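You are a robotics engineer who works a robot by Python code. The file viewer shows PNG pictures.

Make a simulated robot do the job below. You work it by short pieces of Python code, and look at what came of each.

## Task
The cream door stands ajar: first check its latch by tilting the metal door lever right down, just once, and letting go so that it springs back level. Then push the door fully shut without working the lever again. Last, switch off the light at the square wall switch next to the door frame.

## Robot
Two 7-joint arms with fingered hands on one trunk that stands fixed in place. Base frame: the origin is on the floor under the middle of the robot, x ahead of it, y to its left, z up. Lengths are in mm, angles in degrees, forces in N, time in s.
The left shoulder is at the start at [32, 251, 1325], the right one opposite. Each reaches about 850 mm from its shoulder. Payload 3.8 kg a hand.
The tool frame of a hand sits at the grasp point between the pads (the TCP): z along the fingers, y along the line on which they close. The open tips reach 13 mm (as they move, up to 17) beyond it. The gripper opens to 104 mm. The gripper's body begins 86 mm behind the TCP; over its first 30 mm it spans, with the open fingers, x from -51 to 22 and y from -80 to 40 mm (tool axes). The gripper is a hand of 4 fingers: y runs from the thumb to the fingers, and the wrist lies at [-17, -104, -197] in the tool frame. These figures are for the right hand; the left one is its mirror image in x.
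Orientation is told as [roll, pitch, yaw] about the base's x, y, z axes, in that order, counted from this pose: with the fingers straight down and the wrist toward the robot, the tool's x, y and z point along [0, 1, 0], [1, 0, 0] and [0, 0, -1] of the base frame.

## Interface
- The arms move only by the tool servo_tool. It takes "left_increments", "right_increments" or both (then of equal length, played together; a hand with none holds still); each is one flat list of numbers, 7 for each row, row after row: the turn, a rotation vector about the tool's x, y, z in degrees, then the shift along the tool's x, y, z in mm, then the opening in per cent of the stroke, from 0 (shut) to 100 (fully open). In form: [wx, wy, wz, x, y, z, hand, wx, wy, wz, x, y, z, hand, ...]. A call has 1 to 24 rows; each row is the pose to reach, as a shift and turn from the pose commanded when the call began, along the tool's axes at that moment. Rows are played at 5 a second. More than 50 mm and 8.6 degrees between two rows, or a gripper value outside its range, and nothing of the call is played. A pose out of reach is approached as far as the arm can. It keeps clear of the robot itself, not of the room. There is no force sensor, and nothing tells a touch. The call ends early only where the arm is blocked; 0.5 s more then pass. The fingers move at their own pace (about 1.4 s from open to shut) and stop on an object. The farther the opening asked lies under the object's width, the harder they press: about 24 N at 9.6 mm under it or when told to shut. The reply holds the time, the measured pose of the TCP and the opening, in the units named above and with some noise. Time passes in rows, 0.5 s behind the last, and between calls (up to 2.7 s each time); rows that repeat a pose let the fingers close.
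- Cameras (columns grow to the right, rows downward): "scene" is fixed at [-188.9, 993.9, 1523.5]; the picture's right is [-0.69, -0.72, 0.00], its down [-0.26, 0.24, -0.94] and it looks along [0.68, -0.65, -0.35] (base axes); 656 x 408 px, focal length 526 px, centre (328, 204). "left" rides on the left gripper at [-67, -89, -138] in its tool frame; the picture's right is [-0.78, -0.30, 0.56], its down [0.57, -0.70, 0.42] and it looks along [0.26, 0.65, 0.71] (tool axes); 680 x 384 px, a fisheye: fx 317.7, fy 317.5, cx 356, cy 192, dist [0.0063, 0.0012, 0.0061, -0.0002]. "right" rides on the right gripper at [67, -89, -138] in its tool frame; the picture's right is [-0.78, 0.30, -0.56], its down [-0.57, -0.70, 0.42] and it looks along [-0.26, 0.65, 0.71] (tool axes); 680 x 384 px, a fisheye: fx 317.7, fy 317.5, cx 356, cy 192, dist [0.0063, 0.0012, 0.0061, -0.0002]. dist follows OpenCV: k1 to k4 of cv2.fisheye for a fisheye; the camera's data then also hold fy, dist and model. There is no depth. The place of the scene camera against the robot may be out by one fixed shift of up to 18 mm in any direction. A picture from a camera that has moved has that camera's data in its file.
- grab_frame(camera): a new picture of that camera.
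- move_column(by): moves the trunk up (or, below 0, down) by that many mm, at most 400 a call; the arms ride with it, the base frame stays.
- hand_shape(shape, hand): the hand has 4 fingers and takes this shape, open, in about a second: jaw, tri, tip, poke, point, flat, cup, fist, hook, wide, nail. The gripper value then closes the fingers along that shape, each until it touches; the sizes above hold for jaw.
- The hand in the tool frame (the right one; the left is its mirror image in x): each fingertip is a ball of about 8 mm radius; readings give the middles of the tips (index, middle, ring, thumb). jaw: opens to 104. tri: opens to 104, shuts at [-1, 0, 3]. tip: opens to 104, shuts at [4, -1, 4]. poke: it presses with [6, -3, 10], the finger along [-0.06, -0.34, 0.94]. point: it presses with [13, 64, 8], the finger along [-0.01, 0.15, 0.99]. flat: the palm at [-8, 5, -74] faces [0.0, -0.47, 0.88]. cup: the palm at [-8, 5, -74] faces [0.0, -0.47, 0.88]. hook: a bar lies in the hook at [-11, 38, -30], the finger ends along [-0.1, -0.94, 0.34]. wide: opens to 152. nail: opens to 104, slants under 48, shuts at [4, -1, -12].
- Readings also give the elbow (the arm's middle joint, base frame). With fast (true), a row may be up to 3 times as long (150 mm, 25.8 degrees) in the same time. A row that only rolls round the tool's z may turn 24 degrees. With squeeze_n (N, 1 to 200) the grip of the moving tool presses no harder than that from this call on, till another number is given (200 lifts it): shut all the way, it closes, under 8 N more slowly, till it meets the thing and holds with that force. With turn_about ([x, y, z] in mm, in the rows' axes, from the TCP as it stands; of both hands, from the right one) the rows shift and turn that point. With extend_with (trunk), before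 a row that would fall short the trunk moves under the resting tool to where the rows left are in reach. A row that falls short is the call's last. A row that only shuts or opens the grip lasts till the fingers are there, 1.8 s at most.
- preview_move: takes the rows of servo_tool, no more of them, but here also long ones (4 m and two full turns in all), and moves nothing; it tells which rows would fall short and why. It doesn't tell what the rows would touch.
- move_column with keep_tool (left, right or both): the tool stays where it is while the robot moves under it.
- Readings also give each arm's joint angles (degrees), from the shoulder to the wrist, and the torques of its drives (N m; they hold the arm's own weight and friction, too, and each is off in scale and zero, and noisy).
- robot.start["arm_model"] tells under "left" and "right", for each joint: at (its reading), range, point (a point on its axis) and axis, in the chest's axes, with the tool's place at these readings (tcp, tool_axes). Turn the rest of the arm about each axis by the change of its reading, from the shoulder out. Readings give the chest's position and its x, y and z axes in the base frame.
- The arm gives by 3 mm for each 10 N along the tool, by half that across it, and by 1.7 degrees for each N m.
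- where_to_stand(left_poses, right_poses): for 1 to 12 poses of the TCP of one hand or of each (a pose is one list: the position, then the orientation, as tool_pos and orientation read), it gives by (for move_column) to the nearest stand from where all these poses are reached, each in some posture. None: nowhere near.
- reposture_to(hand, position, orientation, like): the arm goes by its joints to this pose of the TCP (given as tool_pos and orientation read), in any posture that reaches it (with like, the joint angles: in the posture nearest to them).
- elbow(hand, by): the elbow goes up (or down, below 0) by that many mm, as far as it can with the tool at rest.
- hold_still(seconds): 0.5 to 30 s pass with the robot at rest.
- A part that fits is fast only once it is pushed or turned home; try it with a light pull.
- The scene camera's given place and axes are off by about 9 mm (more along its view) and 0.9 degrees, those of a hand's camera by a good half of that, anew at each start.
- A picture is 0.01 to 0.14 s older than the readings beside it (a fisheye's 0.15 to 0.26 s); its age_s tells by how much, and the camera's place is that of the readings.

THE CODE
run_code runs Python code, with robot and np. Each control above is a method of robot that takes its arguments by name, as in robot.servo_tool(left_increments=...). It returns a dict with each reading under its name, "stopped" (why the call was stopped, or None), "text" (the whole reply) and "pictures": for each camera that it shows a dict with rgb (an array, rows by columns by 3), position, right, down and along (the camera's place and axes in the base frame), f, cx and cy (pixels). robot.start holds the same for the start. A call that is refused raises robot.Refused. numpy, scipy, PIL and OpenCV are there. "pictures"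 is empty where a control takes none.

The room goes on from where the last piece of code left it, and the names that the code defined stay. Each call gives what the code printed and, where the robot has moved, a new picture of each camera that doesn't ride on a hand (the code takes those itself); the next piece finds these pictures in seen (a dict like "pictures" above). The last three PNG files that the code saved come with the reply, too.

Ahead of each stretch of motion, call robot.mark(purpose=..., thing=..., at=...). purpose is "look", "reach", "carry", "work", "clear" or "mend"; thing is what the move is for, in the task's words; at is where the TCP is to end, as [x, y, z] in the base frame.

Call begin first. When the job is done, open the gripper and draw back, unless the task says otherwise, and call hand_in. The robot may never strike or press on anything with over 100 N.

Request:
begin()

```text
The code runs in /workdir/runs/start0.
clock: 0.0
left_tool_pos: [281.1, 326.4, 1466.9]
left_orientation: [-0.2, 0.0, 0.2]
left_finger_gap: 103.7
left_shape: jaw
left_fingertips: [[-11.7, 58.2, 2.4], [11.5, 59.8, 4.6], [35.1, 59.7, -0.9], [-0.1, -59.6, 0.6]]
left_joint angles: [24.0, 123.4, 32.6, 115.7, 125.1, -88.1, 39.0]
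left_joint torques: [2.89, 8.79, 3.28, -4.47, -0.45, 0.58, 0.16]
left_elbow: [-19.9, 509.1, 1511.4]
right_tool_pos: [481.8, 19.1, 1295.6]
right_orientation: [0.0, 0.2, 0.0]
right_finger_gap: 103.4
right_shape: jaw
right_fingertips: [[12.2, 58.6, 3.2], [-11.0, 59.5, 4.0], [-35.5, 58.9, 0.7], [-0.1, -59.9, 1.6]]
right_joint angles: [107.6, 11.7, -77.7, 96.6, -110.0, 99.6, -99.0]
right_joint torques: [16.68, 3.08, 5.26, -1.51, -0.98, -0.32, -0.05]
right_elbow: [341.5, -285.2, 1418.5]
trunk travel left (down, up): [-475.0, 281.0]
chest position: [14.6, 2.1, 1325.1]
chest axes: [[0.9995, 0.0004, -0.0329], [-0.0004, 1.0, -0.0011], [0.0329, 0.0012, 0.9995]]
at 0 s; pictures: scene
```

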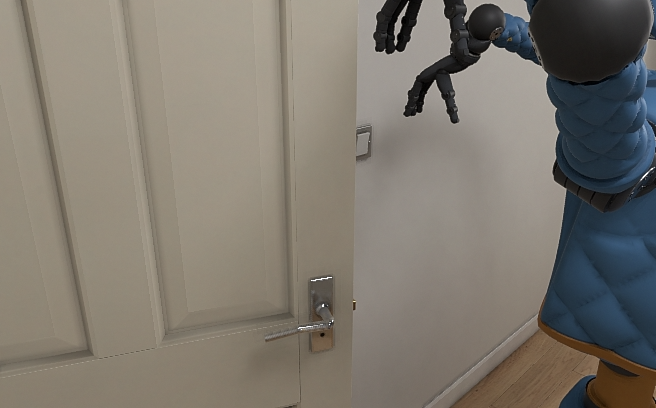

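```python
from PIL import Image
import cv2, json
print(robot.start.keys())
print(robot.start['text'])
print(robot.start['arm_model'])
pics={}
for c in ['scene','left','right']:
    r=robot.grab_frame(camera=c)
    p=r['pictures'][c]; pics[c]=p
    print(c,{k:v for k,v in p.items() if k!='rgb'})
    Image.fromarray(p['rgb']).resize((p['rgb'].shape[1]*2,p['rgb'].shape[0]*2),Image.LANCZOS).save(f'{c}0.png')
```

```text
dict_keys(['stopped', 'text', 'clock', 'left_tool_pos', 'left_orientation', 'left_finger_gap', 'left_shape', 'left_fingertips', 'left_joint angles', 'left_joint torques', 'left_elbow', 'right_tool_pos', 'right_orientation', 'right_finger_gap', 'right_shape', 'right_fingertips', 'right_joint angles', 'right_joint torques', 'right_elbow', 'trunk travel left (down, up)', 'chest position', 'chest axes', 'pictures', 'arm_model'])
clock: 0.0
left_tool_pos: [281.1, 326.4, 1466.9]
left_orientation: [-0.2, 0.0, 0.2]
left_finger_gap: 103.7
left_shape: jaw
left_fingertips: [[-11.7, 58.2, 2.4], [11.5, 59.8, 4.6], [35.1, 59.7, -0.9], [-0.1, -59.6, 0.6]]
left_joint angles: [24.0, 123.4, 32.6, 115.7, 125.1, -88.1, 39.0]
left_joint torques: [2.89, 8.79, 3.28, -4.47, -0.45, 0.58, 0.16]
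left_elbow: [-19.9, 509.1, 1511.4]
right_tool_pos: [481.8, 19.1, 1295.6]
right_orientation: [0.0, 0.2, 0.0]
right_finger_gap: 103.4
right_shape: jaw
right_fingertips: [[12.2, 58.6, 3.2], [-11.0, 59.5, 4.0], [-35.5, 58.9, 0.7], [-0.1, -59.9, 1.6]]
right_joint angles: [107.6, 11.7, -77.7, 96.6, -110.0, 99.6, -99.0]
right_joint torques: [16.68, 3.08, 5.26, -1.51, -0.98, -0.32, -0.05]
right_elbow: [341.5, -285.2, 1418.5]
trunk travel left (down, up): [-475.0, 281.0]
chest position: [14.6, 2.1, 1325.1]
chest axes: [[0.9995, 0.0004, -0.0329], [-0.0004, 1.0, -0.0011], [0.0329, 0.0012, 0.9995]]
{'left': {'at': [24.01, 123.4, 32.56, 115.66, 125.06, -88.1, 39.03], 'range': [[-66.0, 170.0], [-23.0, 147.0], [-147.0, 147.0], [2.0, 144.0], [-164.0, 164.0], [-115.0, 115.0], [-172.0, 172.0]], 'point': [[17.1, 180.1, 1.0], [17.1, 249.1, 1.1], [-4.7, 329.8, 49.7], [-38.2, 509.3, 185.6], [22.9, 467.9, 252.7], [149.4, 340.6, 346.2], [184.0, 340.6, 303.5]], 'axis': [[0.0, -1.0, -0.0011], [0.9126, -0.0004, 0.409], [0.2251, -0.8343, -0.5033], [0.7788, 0.4645, -0.4216], [-0.6252, 0.629, -0.4621], [-0.4887, -0.7771, -0.3965], [-0.6288, -0.0013, 0.7775]], 'slides': [False, False, False, False, False, False, False], 'tcp': [260.5, 324.0, 153.4], 'tool_axes': [[-0.0012, 1.0, 0.0007], [0.9994, 0.0011, 0.0343], [0.0343, 0.0007, -0.9994]]}, 'right': {'at': [107.6, 11.65, -77.66, 96.61, -109.97, 99.64, -99.03], 'range': [[-66.0, 170.0], [-23.0, 147.0], [-147.0, 147.0], [2.0, 144.0], [-164.0, 164.0], [-115.0, 115.0], [-172.0, 172.0]], 'point': [[17.1, -183.2, 0.6], [17.1, -252.2, 0.5], [107.3, -271.7, 29.3], [321.5, -289.1, 104.4], [350.7, -199.1, 135.8], [353.7, -2.1, 182.1], [388.2, -2.0, 139.3]], 'axis': [[0.0, -1.0, -0.0011], [0.3044, 0.0011, -0.9525], [0.9329, -0.2022, 0.2979], [-0.3385, -0.2104, 0.9171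], [0.0145, 0.9734, 0.2287], [-0.7687, 0.1572, -0.62], [0.628, 0.0015, -0.7782]], 'slides': [False, False, False, False, False, False, False], 'tcp': [464.6, 15.1, -10.9], 'tool_axes': [[-0.0008, 1.0, 0.0013], [0.9994, 0.0007, 0.0332], [0.0332, 0.0014, -0.9994]]}}
scene {'position': array([-188.9,  993.9, 1523.5]), 'right': array([-0.6903, -0.7235,  0.    ]), 'down': array([-0.2551,  0.2433, -0.9358]), 'along': array([ 0.6771, -0.646 , -0.3525]), 'f': 525.6, 'cx': 328.0, 'cy': 204.0, 'age_s': 0.117}
left {'position': array([ 194.3,  260.4, 1605.4]), 'right': array([-0.2971, -0.7767, -0.5553]), 'down': array([-0.7025,  0.5717, -0.4238]), 'along': array([ 0.6467,  0.2643, -0.7155]), 'f': 317.7, 'cx': 356.0, 'cy': 192.0, 'fy': 317.5, 'dist': array([ 0.0063,  0.0012,  0.0061, -0.0002]), 'model': 'fisheye', 'age_s': 0.194}
right {'position': array([ 393.3,   85. , 1434.5]), 'right': array([ 0.2982, -0.7746,  0.5578]), 'down': array([-0.7009, -0.5744, -0.4229]), 'along': array([ 0.6479, -0.2649, -0.7141]), 'f': 317.7, 'cx': 356.0, 'cy': 192.0, 'fy': 317.5, 'dist': array([ 0.0063,  0.0012,  0.0061, -0.0002]), 'model': 'fisheye', 'age_s': 0.199}
at 0 s; pictures: scene0.png, left0.png, right0.png
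```

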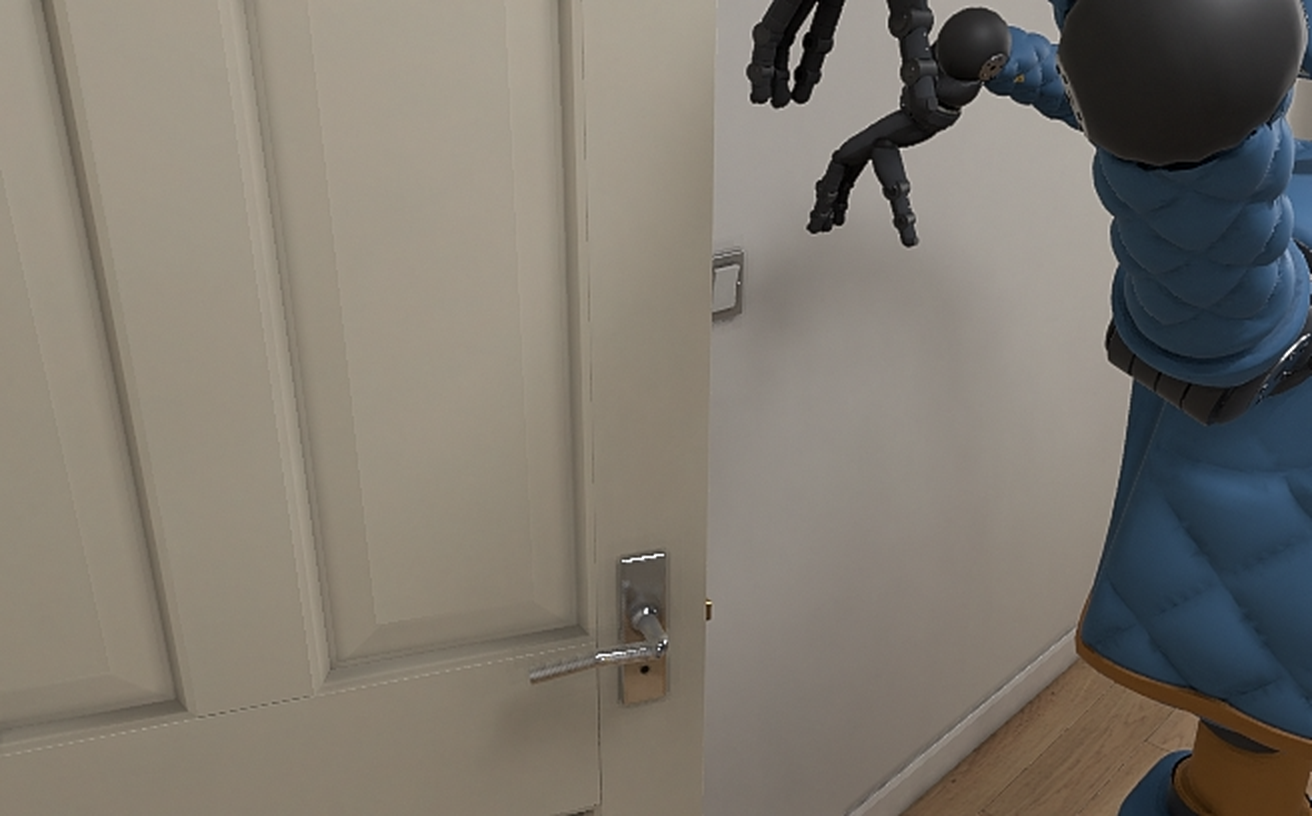

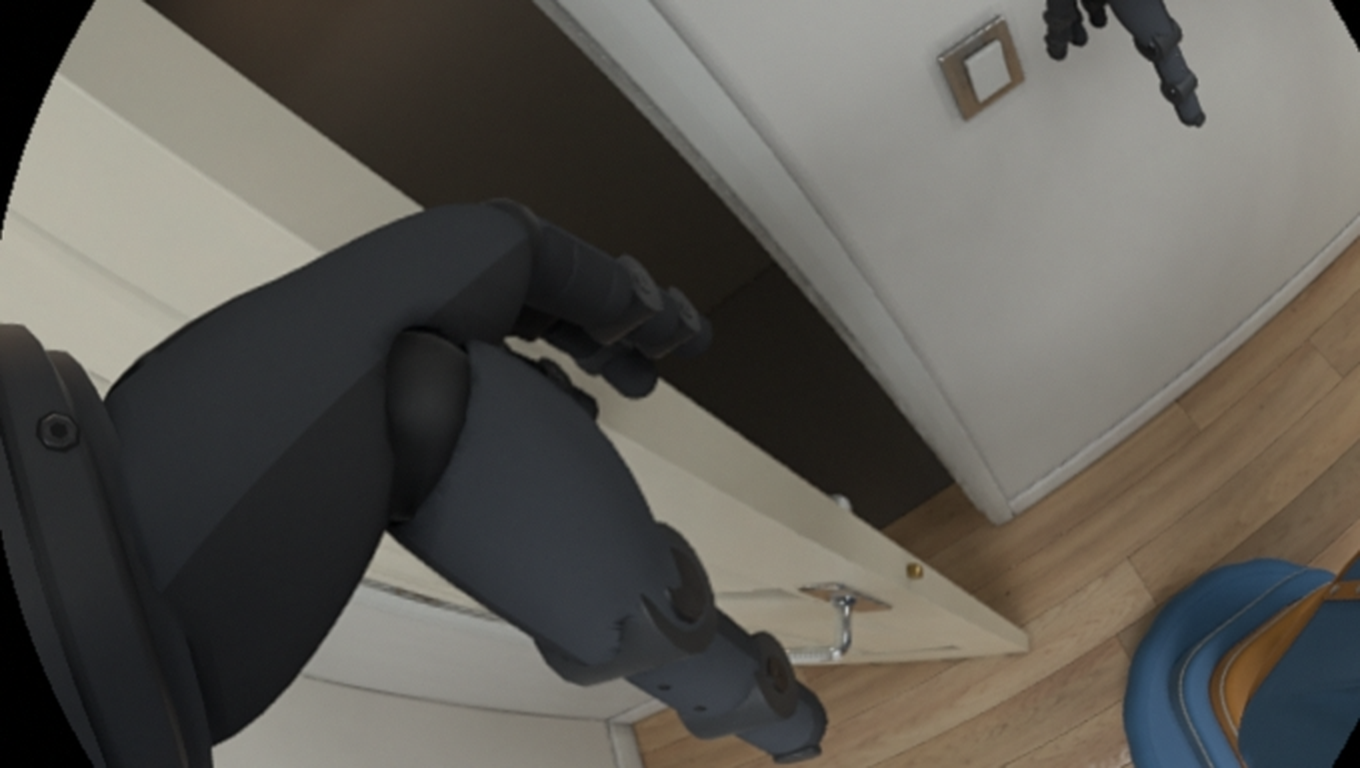

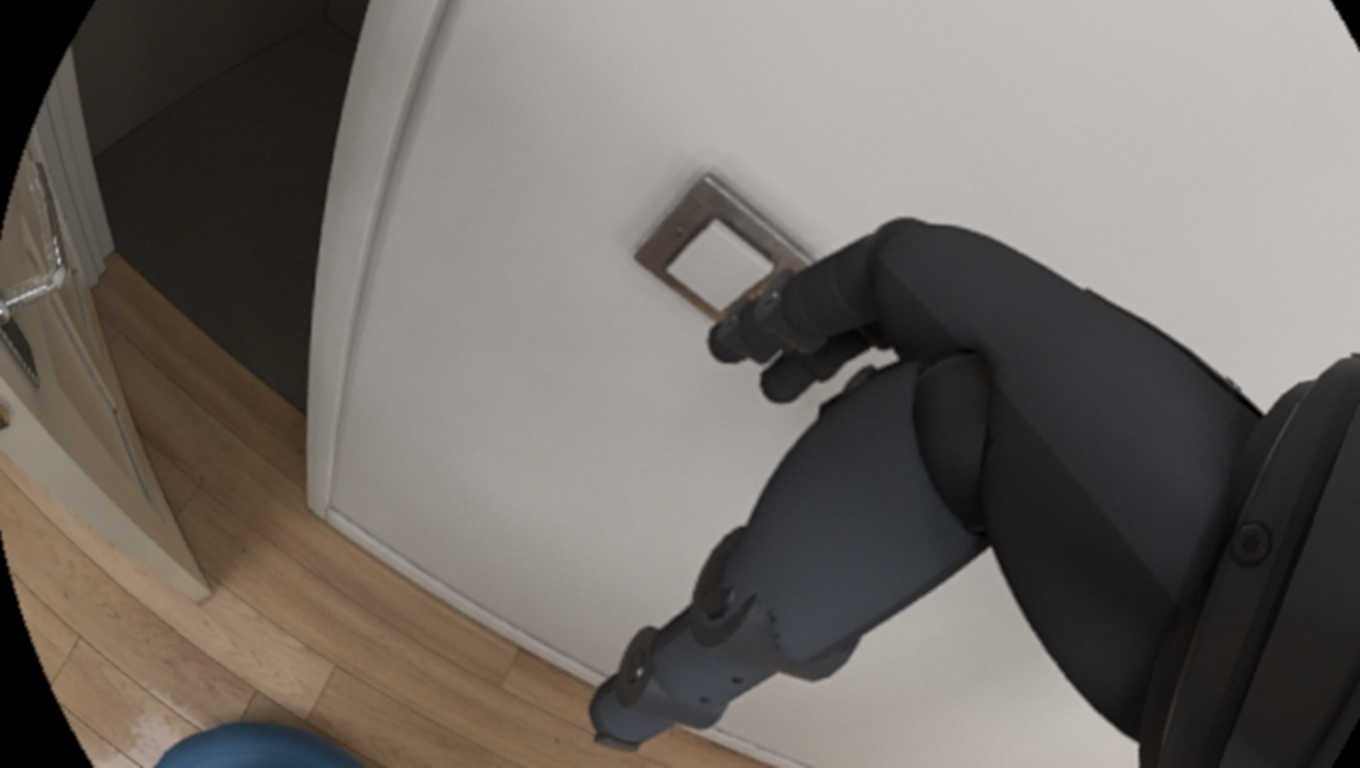

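```python
def ray(p,u,v):
    if p.get('model')=='fisheye':
        K=np.array([[p['f'],0,p['cx']],[0,p['fy'],p['cy']],[0,0,1.]])
        x=(u-p['cx'])/p['f']; y=(v-p['cy'])/p['fy']
        td=np.hypot(x,y); th=td; k=p['dist']
        for _ in range(30):
            f=th*(1+k[0]*th**2+k[1]*th**4+k[2]*th**6+k[3]*th**8)-td
            df=1+3*k[0]*th**2+5*k[1]*th**4+7*k[2]*th**6+9*k[3]*th**8
            th-=f/df
        s=np.sin(th)/max(td,1e-9)
        d=p['right']*x*s+p['down']*y*s+p['along']*np.cos(th)
    else:
        d=p['right']*(u-p['cx'])/p['f']+p['down']*(v-p['cy'])/p['f']+p['along']
    return np.array(p['position'],float), d/np.linalg.norm(d)
def proj(p,X):
    X=np.array(X,float)-p['position']
    x,y,z=X@p['right'],X@p['down'],X@p['along']
    if p.get('model')=='fisheye':
        r=np.hypot(x,y); th=np.arctan2(r,z); k=p['dist']
        td=th*(1+k[0]*th**2+k[1]*th**4+k[2]*th**6+k[3]*th**8)
        return np.array([p['cx']+p['f']*td*x/r,p['cy']+p['fy']*td*y/r])
    return np.array([p['cx']+p['f']*x/z,p['cy']+p['f']*y/z])
def tri(*obs):
    A=np.zeros((3,3));b=np.zeros(3);rs=[]
    for p,u,v in obs:
        o,d=ray(p,u,v);M=np.eye(3)-np.outer(d,d);A+=M;b+=M@o;rs.append((o,M))
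    X=np.linalg.solve(A,b)
    return X.round(1),[round(np.linalg.norm(M@(X-o)),1) for o,M in rs]
def onplane(p,u,v,n,c):
    o,d=ray(p,u,v);n=np.array(n,float);t=(c-n@o)/(n@d);return o+t*d
from PIL import ImageDraw
def crop(p,box,s,name,pts=None,gain=1):
    im=Image.fromarray(np.clip(p['rgb'].astype(float)*gain,0,255).astype(np.uint8)).crop(box)
    im=im.resize((im.width*s,im.height*s),Image.BICUBIC)
    d=ImageDraw.Draw(im)
    st=10 if s>=6 else 20
    for x in range((box[0]//st+1)*st,box[2],st):
        X=(x-box[0]+.5)*s; d.line([X,0,X,8],fill=(255,0,0)); d.text((X+2,8),str(x),fill=(255,0,0))
    for y in range((box[1]//st+1)*st,box[3],st):
        Y=(y-box[1]+.5)*s; d.line([0,Y,8,Y],fill=(255,0,0)); d.text((10,Y-4),str(y),fill=(255,0,0))
    if pts is not None:
        for q in pts:
            uv=proj(p,q); X=(uv[0]-box[0]+.5)*s;Y=(uv[1]-box[1]+.5)*s
            d.ellipse([X-3,Y-3,X+3,Y+3],outline=(0,255,0))
    im.save(name)
crop(pics['scene'],(250,260,380,370),8,'a.png')
crop(pics['left'],(380,230,530,345),8,'b.png')
crop(pics['right'],(0,60,130,320),4,'c.png')
```

```text
at 0 s; pictures: a.png, b.png, c.png
```

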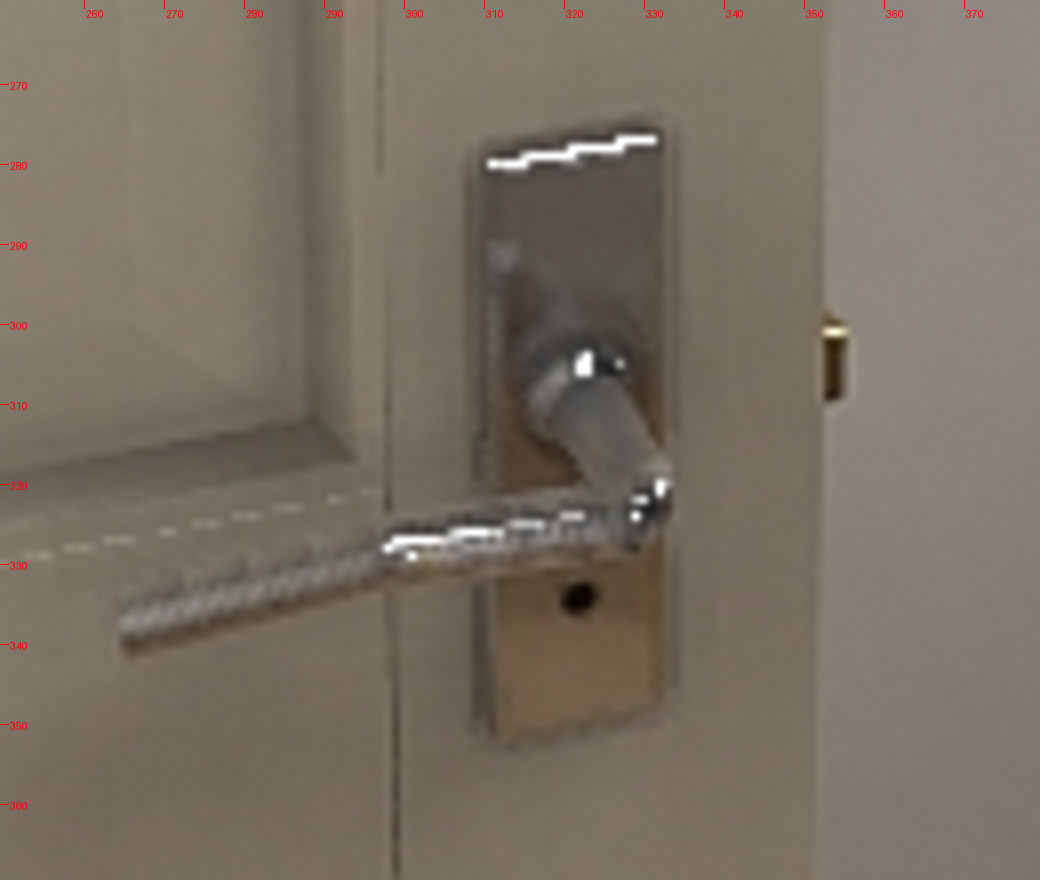

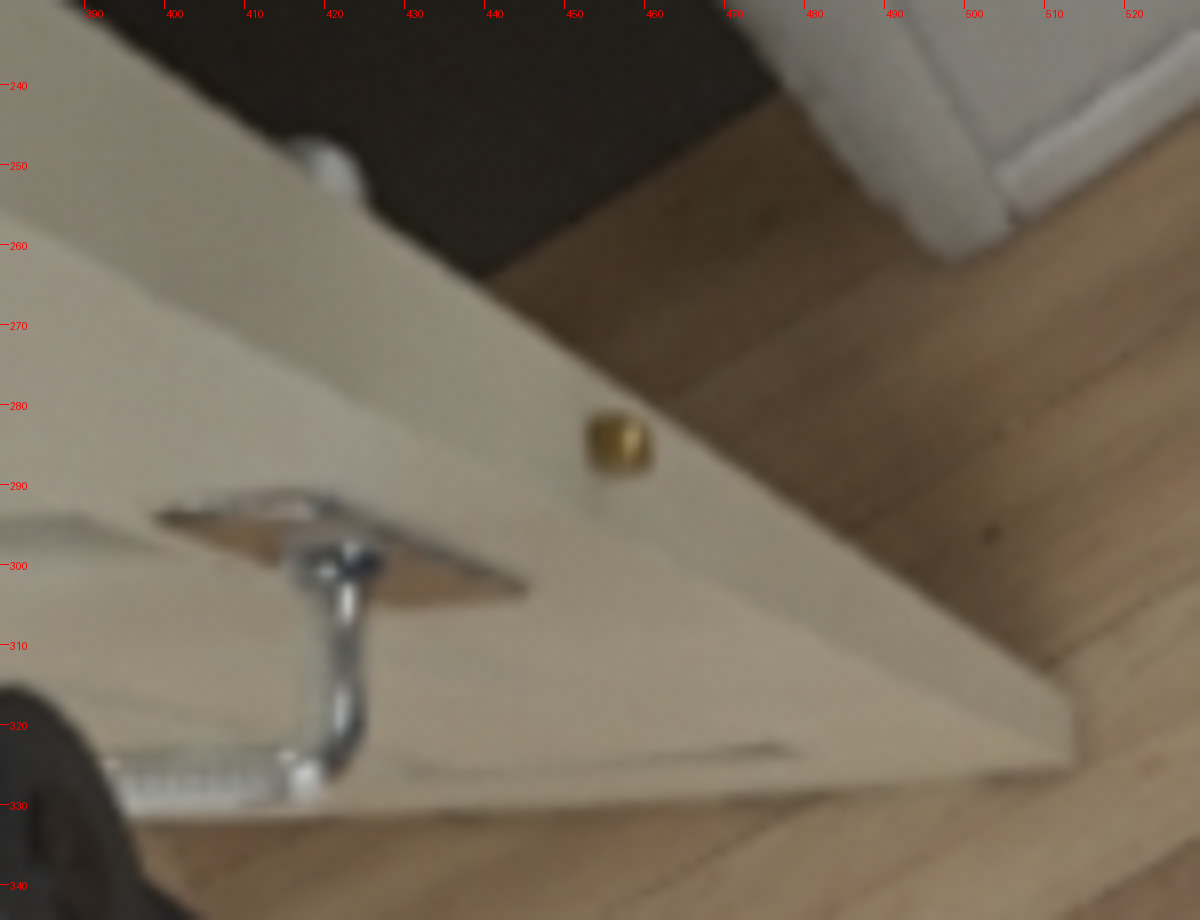

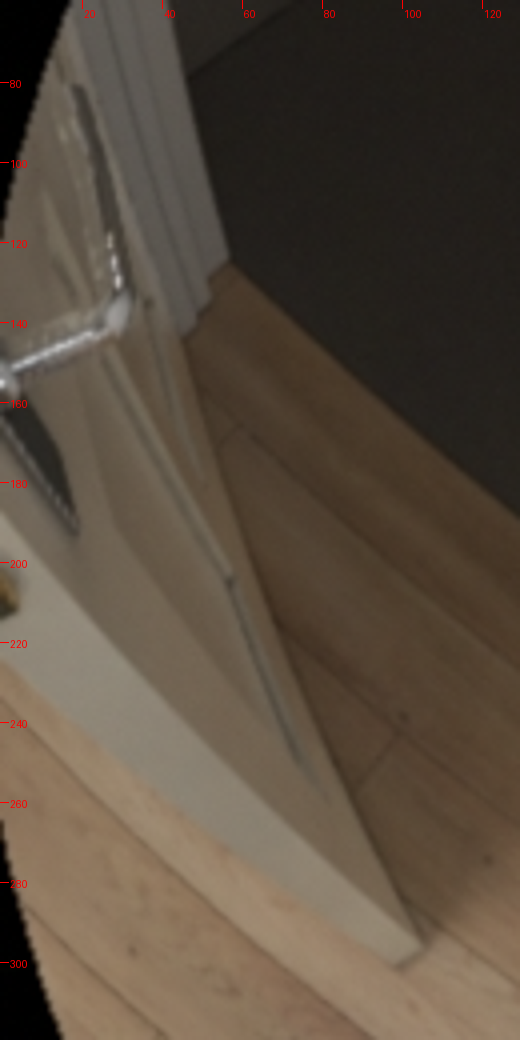

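```python
S,L,R=pics['scene'],pics['left'],pics['right']
print('latch',tri((S,354,304.5),(L,457,285)), tri((S,354,304.5),(L,457,285),(R,1,208)))
print('neck base',tri((S,322,308),(L,422,299)))
print('lever elbow',tri((S,329,323),(L,420,326)))
print('plate top right',tri((S,332,276.5),(L,418,293)))
print('plate top left',tri((S,310,279.5),(L,399,294)))
print('plate bottom right',tri((S,332,348),(L,445,303)))
print('door foot near', tri((L,513.5,325),(R,99,301)), onplane(L,513.5,325,[0,0,1],8),onplane(R,99,301,[0,0,1],8))
print('door foot far', tri((L,513,316),(R,105.5,296)), onplane(L,513,316,[0,0,1],8),onplane(R,105.5,296,[0,0,1],8))
print('hinge foot',onplane(R,45,143,[0,0,1],8), onplane(R,56,125,[0,0,1],0))
print('frame foot',onplane(L,498.5,262,[0,0,1],0),onplane(R,158,258,[0,0,1],0),onplane(L,507,257,[0,0,1],0),onplane(R,164,259,[0,0,1],0))
print('skirting',onplane(L,600,195,[0,0,1],0),onplane(L,660,130,[0,0,1],0),onplane(R,260,323,[0,0,1],0),onplane(S,540,328,[0,0,1],0),onplane(S,450,408,[0,0,1],0))
crop(S,(340,110,400,175),12,'a.png')
crop(L,(455,0,530,70),12,'b.png')
crop(R,(305,75,420,175),8,'c.png')
```

```text
latch (array([ 389.9,  368.1, 1000.3]), [np.float64(5.2), np.float64(5.2)]) (array([392.1, 367.6, 998.9]), [np.float64(4.2), np.float64(6.4), np.float64(2.5)])
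neck base (array([ 397.5,  440.8, 1019.3]), [np.float64(6.8), np.float64(6.8)])
lever elbow (array([ 350.4,  467. , 1022.1]), [np.float64(8.1), np.float64(8.1)])
plate top right (array([ 390.4,  424.4, 1079.3]), [np.float64(5.9), np.float64(5.9)])
plate top left (array([ 408.4,  459.3, 1078.9]), [np.float64(6.5), np.float64(6.5)])
plate bottom right (array([390.9, 423. , 930. ]), [np.float64(6.0), np.float64(6.0)])
door foot near (array([382.2, 395.4, -87.1]), [np.float64(9.0), np.float64(9.0)]) [365.05484093 382.39905974   8.        ] [389.25679465 381.60299653   8.        ]
door foot far (array([417.5, 372.4, -34.1]), [np.float64(8.9), np.float64(8.9)]) [404.97328705 363.94551624   8.        ] [423.48543238 369.82757027   8.        ]
hinge foot [ 763.01141999 1084.8412001     8.        ] [ 871.5598795  1127.59021728    0.        ]
frame foot [684.5724776  292.68048563   0.        ] [698.78329741 272.31473439   0.        ] [681.40825668 242.30571157   0.        ] [711.26195242 247.69029868   0.        ]
skirting [ 647.72774673 -346.01512316    0.        ] [ 693.81264424 -903.96319149    0.        ] [ 699.4607317  -267.94144505    0.        ] [  710.63733311 -1345.85887681     0.        ] [ 700.57806741 -537.67641638    0.        ]
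at 0 s; pictures: a.png, b.png, c.png
```

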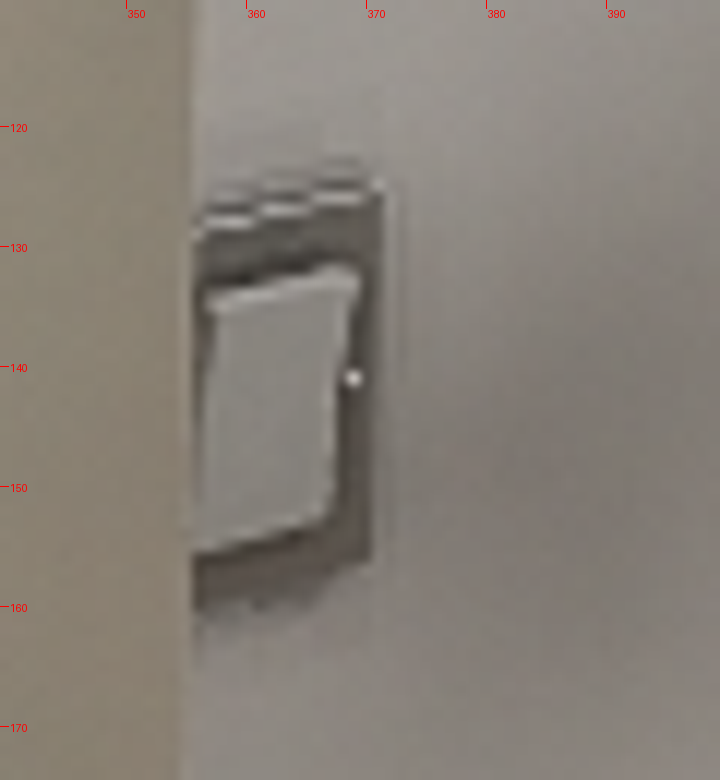

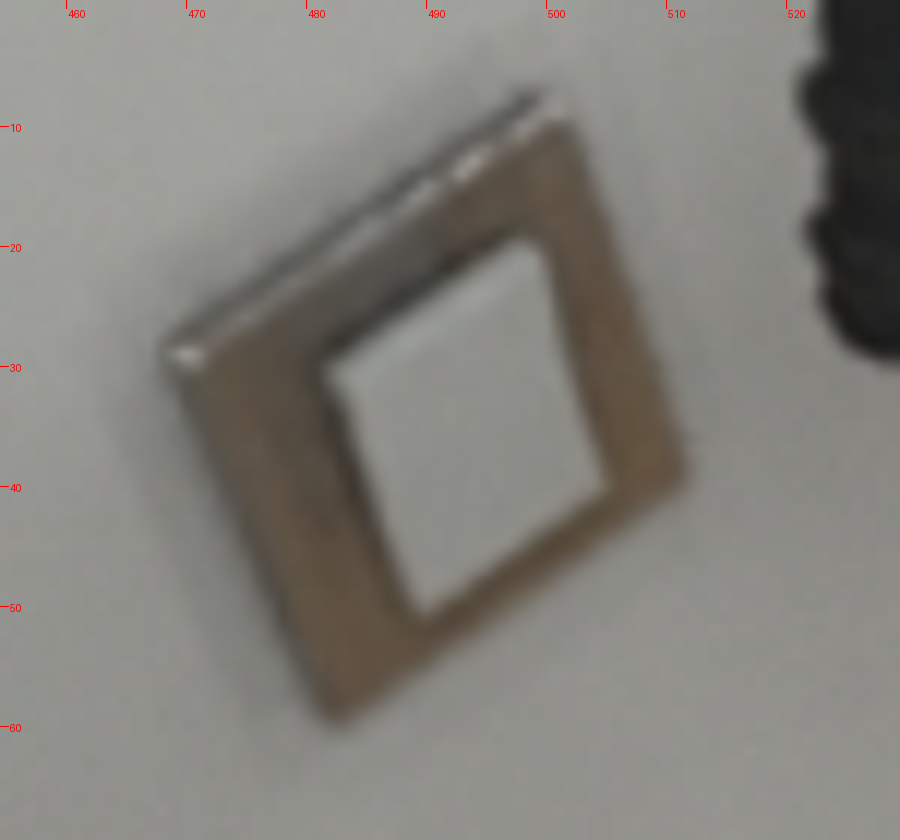

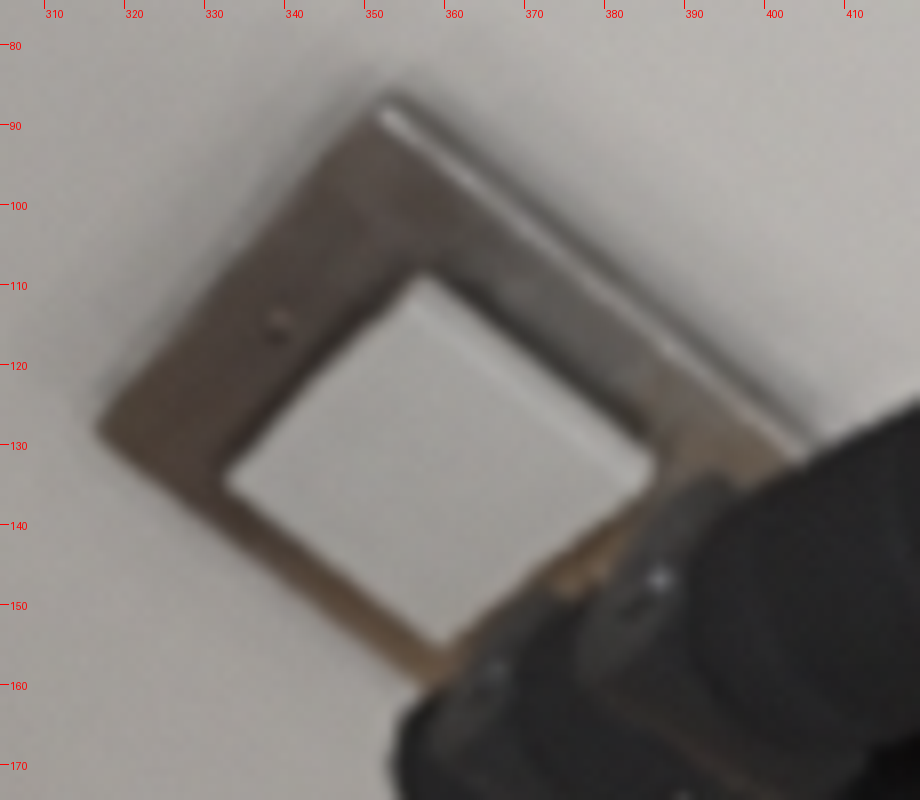

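```python
from scipy.spatial.transform import Rotation as Rot
R0=np.array([[0,1,0],[1,0,0],[0,0,-1.]]).T
def ori2R(o): return Rot.from_euler('xyz',o,degrees=True).as_matrix()@R0
def R2ori(Rm): return Rot.from_matrix(Rm@R0.T).as_euler('xyz',degrees=True)
def tips(r,h):
    return np.array(r[h+'_tool_pos'])+np.array(r[h+'_fingertips'])@ori2R(r[h+'_orientation']).T
print('plate TL',tri((L,470,29),(R,352.5,89)))
print('plate BL',tri((L,482.5,60),(R,316.5,128)))
print('plate TR',tri((L,501.5,8.5),(S,371,125)))
print('plate BR',tri((L,512,39.5),(S,370.3,156)))
print('rock TL',tri((L,482.5,31),(R,357,111),(S,357.5,135.5)))
print('rock TR',tri((L,499.5,21),(R,386,134.5),(S,369,133)))
print('rock BL',tri((L,489.5,51.5),(R,332.3,134.5),(S,355.5,155.5)))
print('rock BR',tri((L,505.3,40.3),(R,359.5,156.5),(S,367,152.5)))
st=robot.start
T=np.vstack([tips(st,'left'),tips(st,'right')]);print(T)
crop(S,(365,0,475,135),7,'a.png',pts=T)
crop(L,(510,0,615,75),9,'b.png',pts=T[4:])
crop(L,(280,130,430,384),4,'c.png',pts=T[:4],gain=2)
```

```text
plate TL (array([ 657.6,   65.9, 1261.8]), [np.float64(0.8), np.float64(0.8)])
plate BL (array([ 659.2,   67.6, 1185.5]), [np.float64(2.2), np.float64(2.2)])
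plate TR (array([ 720.9,  -41.6, 1223.6]), [np.float64(9.3), np.float64(9.3)])
plate BR (array([ 715.9,  -38. , 1141. ]), [np.float64(9.8), np.float64(9.8)])
rock TL (array([ 697.3,   36.8, 1215.8]), [np.float64(10.4), np.float64(5.4), np.float64(6.6)])
rock TR (array([ 698.2,   -8.5, 1214. ]), [np.float64(11.4), np.float64(5.0), np.float64(7.6)])
rock BL (array([ 697.4,   39.9, 1162.8]), [np.float64(11.2), np.float64(4.7), np.float64(8.8)])
rock BR (array([ 698.9,   -6.5, 1161.2]), [np.float64(11.5), np.float64(5.0), np.float64(9.7)])
[[ 339.34051504  314.89492096 1464.54085524]
 [ 340.85954948  338.09254393 1462.25988553]
 [ 340.6771042   361.71110578 1467.67747265]
 [ 221.50071948  326.08986402 1466.30035272]
 [ 540.3884729    31.3        1292.19546732]
 [ 541.2856749     8.1        1291.39233061]
 [ 540.69719771  -16.4        1294.6944049 ]
 [ 421.89477989   19.         1294.20909977]]
at 0 s; pictures: a.png, b.png, c.png
```

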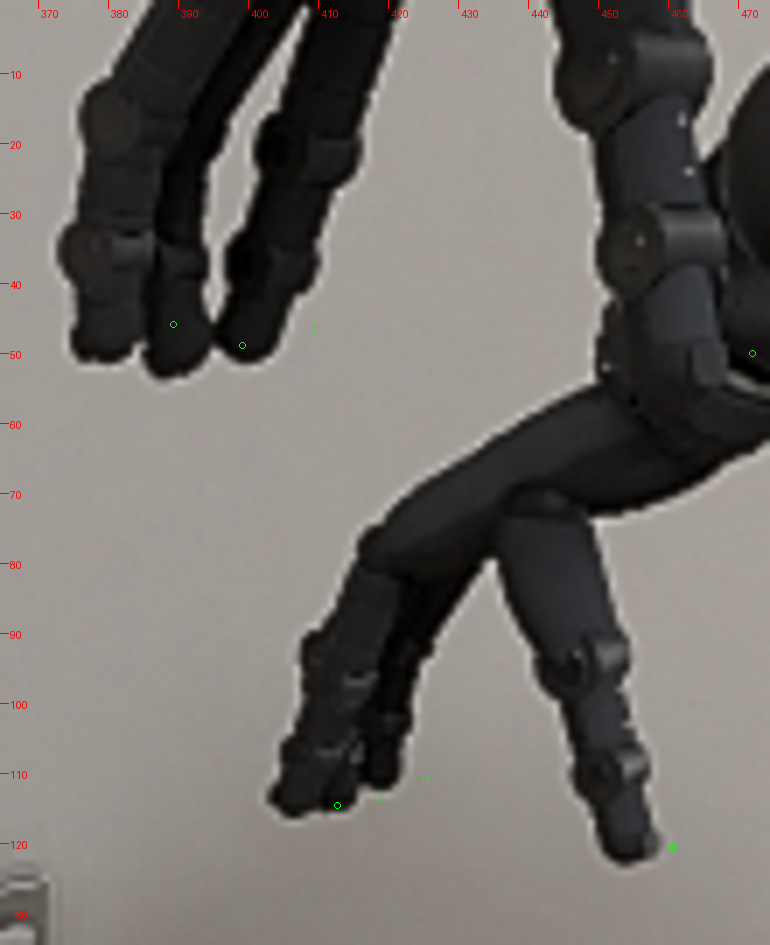

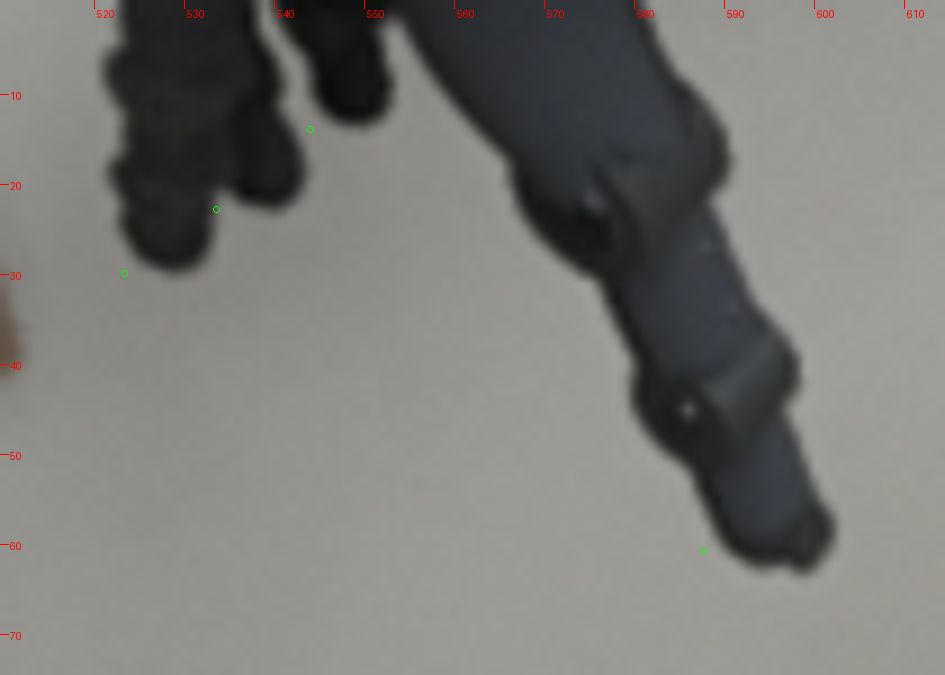

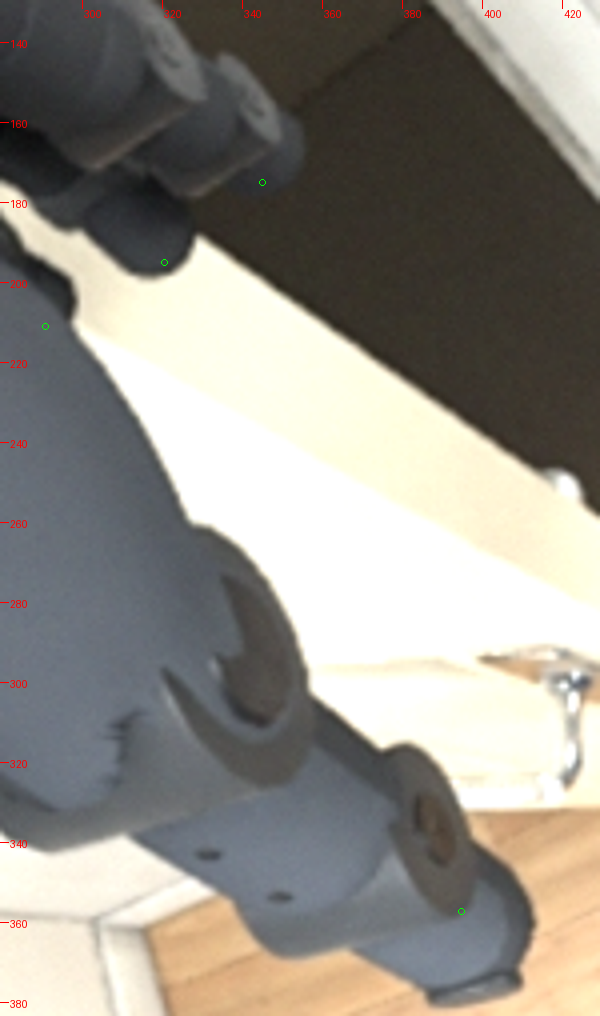

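```python
from scipy.optimize import least_squares
def toolR_of(p,h):
    # nominal camera axes in tool frame
    m=1 if h=='left' else -1
    Ct=np.array([[-0.78,-0.30*m,0.56*m],[0.57*m,-0.70,0.42],[0.26*m,0.65,0.71]]).T
    U,_,Vt=np.linalg.svd(Ct);return U@Vt
def corr(p,x,hand):
    q=dict(p); C=np.array([p['right'],p['down'],p['along']]).T
    C2=C@Rot.from_rotvec(np.radians(x[3:6])).as_matrix()
    q['position']=np.array(p['position'])+C@x[:3]
    q['right'],q['down'],q['along']=C2.T
    return q
cams0={'S':('scene',S),'L':('left',L),'R':('right',R)}
known=[('S',T[2],379.5,46.5,1),('S',T[1],389.3,48.8,1),('S',T[0],399.5,46.7,1),('S',T[4],406.5,112.8,1),('S',T[5],412.5,112.3,1),('S',T[6],418.8,109.5,1),('S',T[7],453.7,119,1),
('L',T[4],528,24.5,1.2),('L',T[5],538.8,18.3,1.2),('L',T[6],548.5,9,1.2),('L',T[7],595,57,1.5),
('L',T[0],345,167,3),('L',T[1],317,188,3),('L',T[3],397,360,5),
('R',T[4],365,171,3),('R',T[5],391,190,3),('R',T[7],311,355,5)]
feat={'latch':[('S',354,304.5),('L',457,285),('R',1,208)],
'neck':[('S',322,308),('L',422,299)],'elbow':[('S',329,323),('L',420,326)],
'pTR':[('S',332,276.5),('L',418,293)],'pTL':[('S',310,279.5),('L',399,294)],'pBR':[('S',332,348),('L',445,303)],
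'footN':[('L',513.5,325),('R',99,301)],'footF':[('L',513,316),('R',105.5,296)],
'frameF':[('L',507,257),('R',164,259)],
'sTL':[('L',470,29),('R',352.5,89)],'sBL':[('L',482.5,60),('R',316.5,128)],'sTR':[('L',501.5,8.5),('S',371,125)],'sBR':[('L',512,39.5),('S',370.3,156)],
'rTL':[('L',482.5,31),('R',357,111),('S',357.5,135.5)],'rTR':[('L',499.5,21),('R',386,134.5),('S',369,133)],'rBL':[('L',489.5,51.5),('R',332.3,134.5),('S',355.5,155.5)],'rBR':[('L',505.3,40.3),('R',359.5,156.5),('S',367,152.5)]}
def BA(cams,known,feat,extra=None,verbose=True):
    names=list(feat); idx={'scene':0,'left':1,'right':2}
    X0=[tri(*[(cams[c][1],u,v) for c,u,v in feat[n]])[0] for n in names]
    def unpack(x):
        cs={k:corr(p,x[6*idx[h]:6*idx[h]+6],h) for k,(h,p) in cams.items()}
        P={n:x[18+3*i:21+3*i] for i,n in enumerate(names)}
        return cs,P
    def res(x):
        cs,P=unpack(x);r=[]
        r+=list(x[0:3]/10)+list(x[3:6]/0.6)+list(x[6:9]/3.5)+list(x[9:12]/0.4)+list(x[12:15]/3.5)+list(x[15:18]/0.4)
        for c,X,u,v,s in known: r+=list((proj(cs[c],X)-[u,v])/s)
        for n in names:
            for c,u,v in feat[n]: r+=list((proj(cs[c],P[n])-[u,v])/1.0)
        if extra: r+=extra(cs,P)
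        return np.array(r)
    s=least_squares(res,np.r_[np.zeros(18),np.ravel(X0)],loss='soft_l1')
    cs,P=unpack(s.x)
    if verbose:
        print(s.x[:18].reshape(3,6).round(2),'cost',s.cost)
        for n in names: print(n,P[n].round(1),[ (proj(cs[c],P[n])-[u,v]).round(1).tolist() for c,u,v in feat[n]])
        print([(c,(proj(cs[c],X)-[u,v]).round(1).tolist()) for c,X,u,v,s_ in known])
    return cs,P,s.x[:18].reshape(3,6)
def extra(cs,P):
    r=[(P['footN'][2]-8)/5,(P['footF'][2]-8)/5,P['frameF'][2]/5]
    for a,b in [('sTL','sBL'),('sTR','sBR'),('pTR','pBR')]: r+=list((P[a]-P[b])[:2]/1.0)
    for a,b in [('sTL','sTR'),('sBL','sBR'),('pTR','pTL'),('rTL','rTR'),('rBL','rBR'),('neck','elbow'),('footN','footF')]: r+=[(P[a]-P[b])[2]/1.0]
    return r
cs,P,cc=BA(cams0,known,feat,extra)
```

```text
[[11.63 -0.38 -9.16 -0.13 -0.    0.53]
 [ 0.65  3.84 10.78 -0.05 -0.25 -0.42]
 [ 1.67  1.26  0.02 -0.35 -0.47 -0.23]] cost 14.171007232111178
latch [388.  367.3 998.7] [[-2.0, -0.1], [0.8, -0.3], [-0.5, 0.3]]
neck [ 392.9  439.4 1020.7] [[0.2, -0.2], [-0.3, 0.0]]
elbow [ 347.6  464.7 1020.9] [[0.7, 0.6], [-0.6, -0.7]]
pTR [ 386.1  422.4 1080.2] [[-0.5, -0.1], [0.3, -0.1]]
pTL [ 403.4  457.  1080.2] [[0.3, 0.2], [-0.3, -0.2]]
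pBR [386.3 422.4 930.2] [[-0.1, -0.2], [0.3, 0.7]]
footN [373.  383.1   8.1] [[0.4, -0.2], [-0.3, -0.2]]
footF [409.8 368.4   8.1] [[0.1, 0.7], [0.5, -0.3]]
frameF [ 6.927e+02  2.482e+02 -3.000e-01] [[-0.3, -0.5], [-0.3, 0.4]]
sTL [ 692.1   63.  1234. ] [[-0.2, 0.6], [-0.2, -0.4]]
sBL [ 692.2   63.7 1151.6] [[0.0, -0.1], [0.5, 0.6]]
sTR [ 691.8  -19.8 1234. ] [[-0.2, -0.1], [0.2, 0.2]]
sBR [ 691.8  -19.8 1151.6] [[-0.2, 0.0], [0.3, -0.0]]
rTL [ 683.7   42.5 1219.6] [[0.2, 0.3], [0.0, 0.2], [-0.5, -0.3]]
rTR [ 6.8280e+02 -7.0000e-01  1.2195e+03] [[-0.3, -0.7], [-0.4, 0.5], [-0.2, -0.6]]
rBL [ 685.6   44.6 1165.9] [[-0.2, -0.1], [0.0, 0.0], [0.1, 0.4]]
rBR [6.8490e+02 2.0000e-01 1.1658e+03] [[0.0, 0.2], [0.1, -0.4], [0.6, 0.1]]
[('S', [0.1, -0.4]), ('S', [0.2, 0.1]), ('S', [0.3, -0.2]), ('S', [-0.2, 0.6]), ('S', [-0.3, -0.0]), ('S', [0.1, -0.0]), ('S', [-0.2, 0.0]), ('L', [0.4, 0.8]), ('L', [-0.2, -0.0]), ('L', [0.8, 0.3]), ('L', [-0.7, -0.8]), ('L', [0.0, 0.9]), ('L', [2.1, 0.8]), ('L', [-0.6, 1.9]), ('R', [0.3, -0.9]), ('R', [-0.2, -0.2]), ('R', [3.8, -4.3])]
at 0 s; pictures: none, as the robot has not moved
```

```python
np.set_printoptions(suppress=True,precision=1)
Sc,Lc,Rc=cs['S'],cs['L'],cs['R']
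# horizontal lines on the door in the scene picture
for a,b in [((0,377.5),(296,321)),((165,335),(293,316.5))]:
    A=onplane(Sc,*a,[0,0,1],1000);B=onplane(Sc,*b,[0,0,1],1000);d=A-B
    print(A,B,np.degrees(np.arctan2(d[0],d[1])))
print('door bottom edge, far side (R)',[onplane(Rc,u,v,[0,0,1],8) for u,v in [(105.5,296),(75,235),(57,185),(45,143)]])
print('door bottom edge, near side (L)',[onplane(Lc,u,v,[0,0,1],8) for u,v in [(513.5,325),(480,328.5),(440,331),(400,332)]])
print('lever tip',onplane(Sc,264.7,338,[0,0,1],1021),'mid',onplane(Sc,298,329,[0,0,1],1021),'elbow',onplane(Sc,329,323,[0,0,1],1021))
print('far lever (R)',onplane(Rc,19,81,[0,0,1],1021),onplane(Rc,29,138,[0,0,1],1021),onplane(Rc,1,155,[0,0,1],1021), onplane(Lc,419,252,[0,0,1],1021))
print('frame',[onplane(Lc,u,v,[0,0,1],0) for u,v in [(498.5,262),(507,257),(477,241),(440,264),(319,361)]],[onplane(Rc,u,v,[0,0,1],0) for u,v in [(56,125),(52,134),(47,141),(153,207)]])
print('skirt',onplane(Lc,600,195,[0,0,1],0),onplane(Rc,260,323,[0,0,1],0),onplane(Sc,540,328,[0,0,1],0),onplane(Sc,450,408,[0,0,1],0))
print(robot.where_to_stand.__doc__)
crop(L,(130,270,420,384),4,'a.png',gain=1.3)
crop(S,(0,230,370,408),3,'b.png',gain=1.3)
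```

```text
[ 619.   901.4 1000. ] [ 418.5  479.9 1000. ] 25.449849460249247
[ 543.8  667.8 1000. ] [ 433.3  474.4 1000. ] 29.73641871637257
door bottom edge, far side (R) [array([407.3, 369.8,   8. ]), array([527.6, 636.7,   8. ]), array([639.5, 866.8,   8. ]), array([ 744.2, 1084.2,    8. ])]
door bottom edge, near side (L) [array([373.3, 385.3,   8. ]), array([442.1, 536.8,   8. ]), array([530.4, 726.5,   8. ]), array([627. , 933.2,   8. ])]
lever tip [ 392.1  568.6 1021. ] mid [ 373.3  513.4 1021. ] elbow [ 349.7  464.3 1021. ]
far lever (R) [ 532.9  504.6 1021. ] [ 483.3  400.  1021. ] [ 437.2  413.4 1021. ] [ 484.1  403.6 1021. ]
frame [array([692.1, 298.6,   0. ]), array([689.3, 248.4,   0. ]), array([856.7, 338.1,   0. ]), array([860.2, 573.6,   0. ]), array([ 677.2, 1519.8,    0. ])] [array([ 852. , 1126.5,    0. ]), array([ 803.9, 1101. ,    0. ]), array([ 760.5, 1090.3,    0. ]), array([860.3, 430.9,   0. ])]
skirt [ 660.5 -337.5    0. ] [ 684.4 -266.5    0. ] [  689.2 -1322.8     0. ] [ 685.4 -526.6    0. ]
None
at 0 s; pictures: a.png, b.png
```

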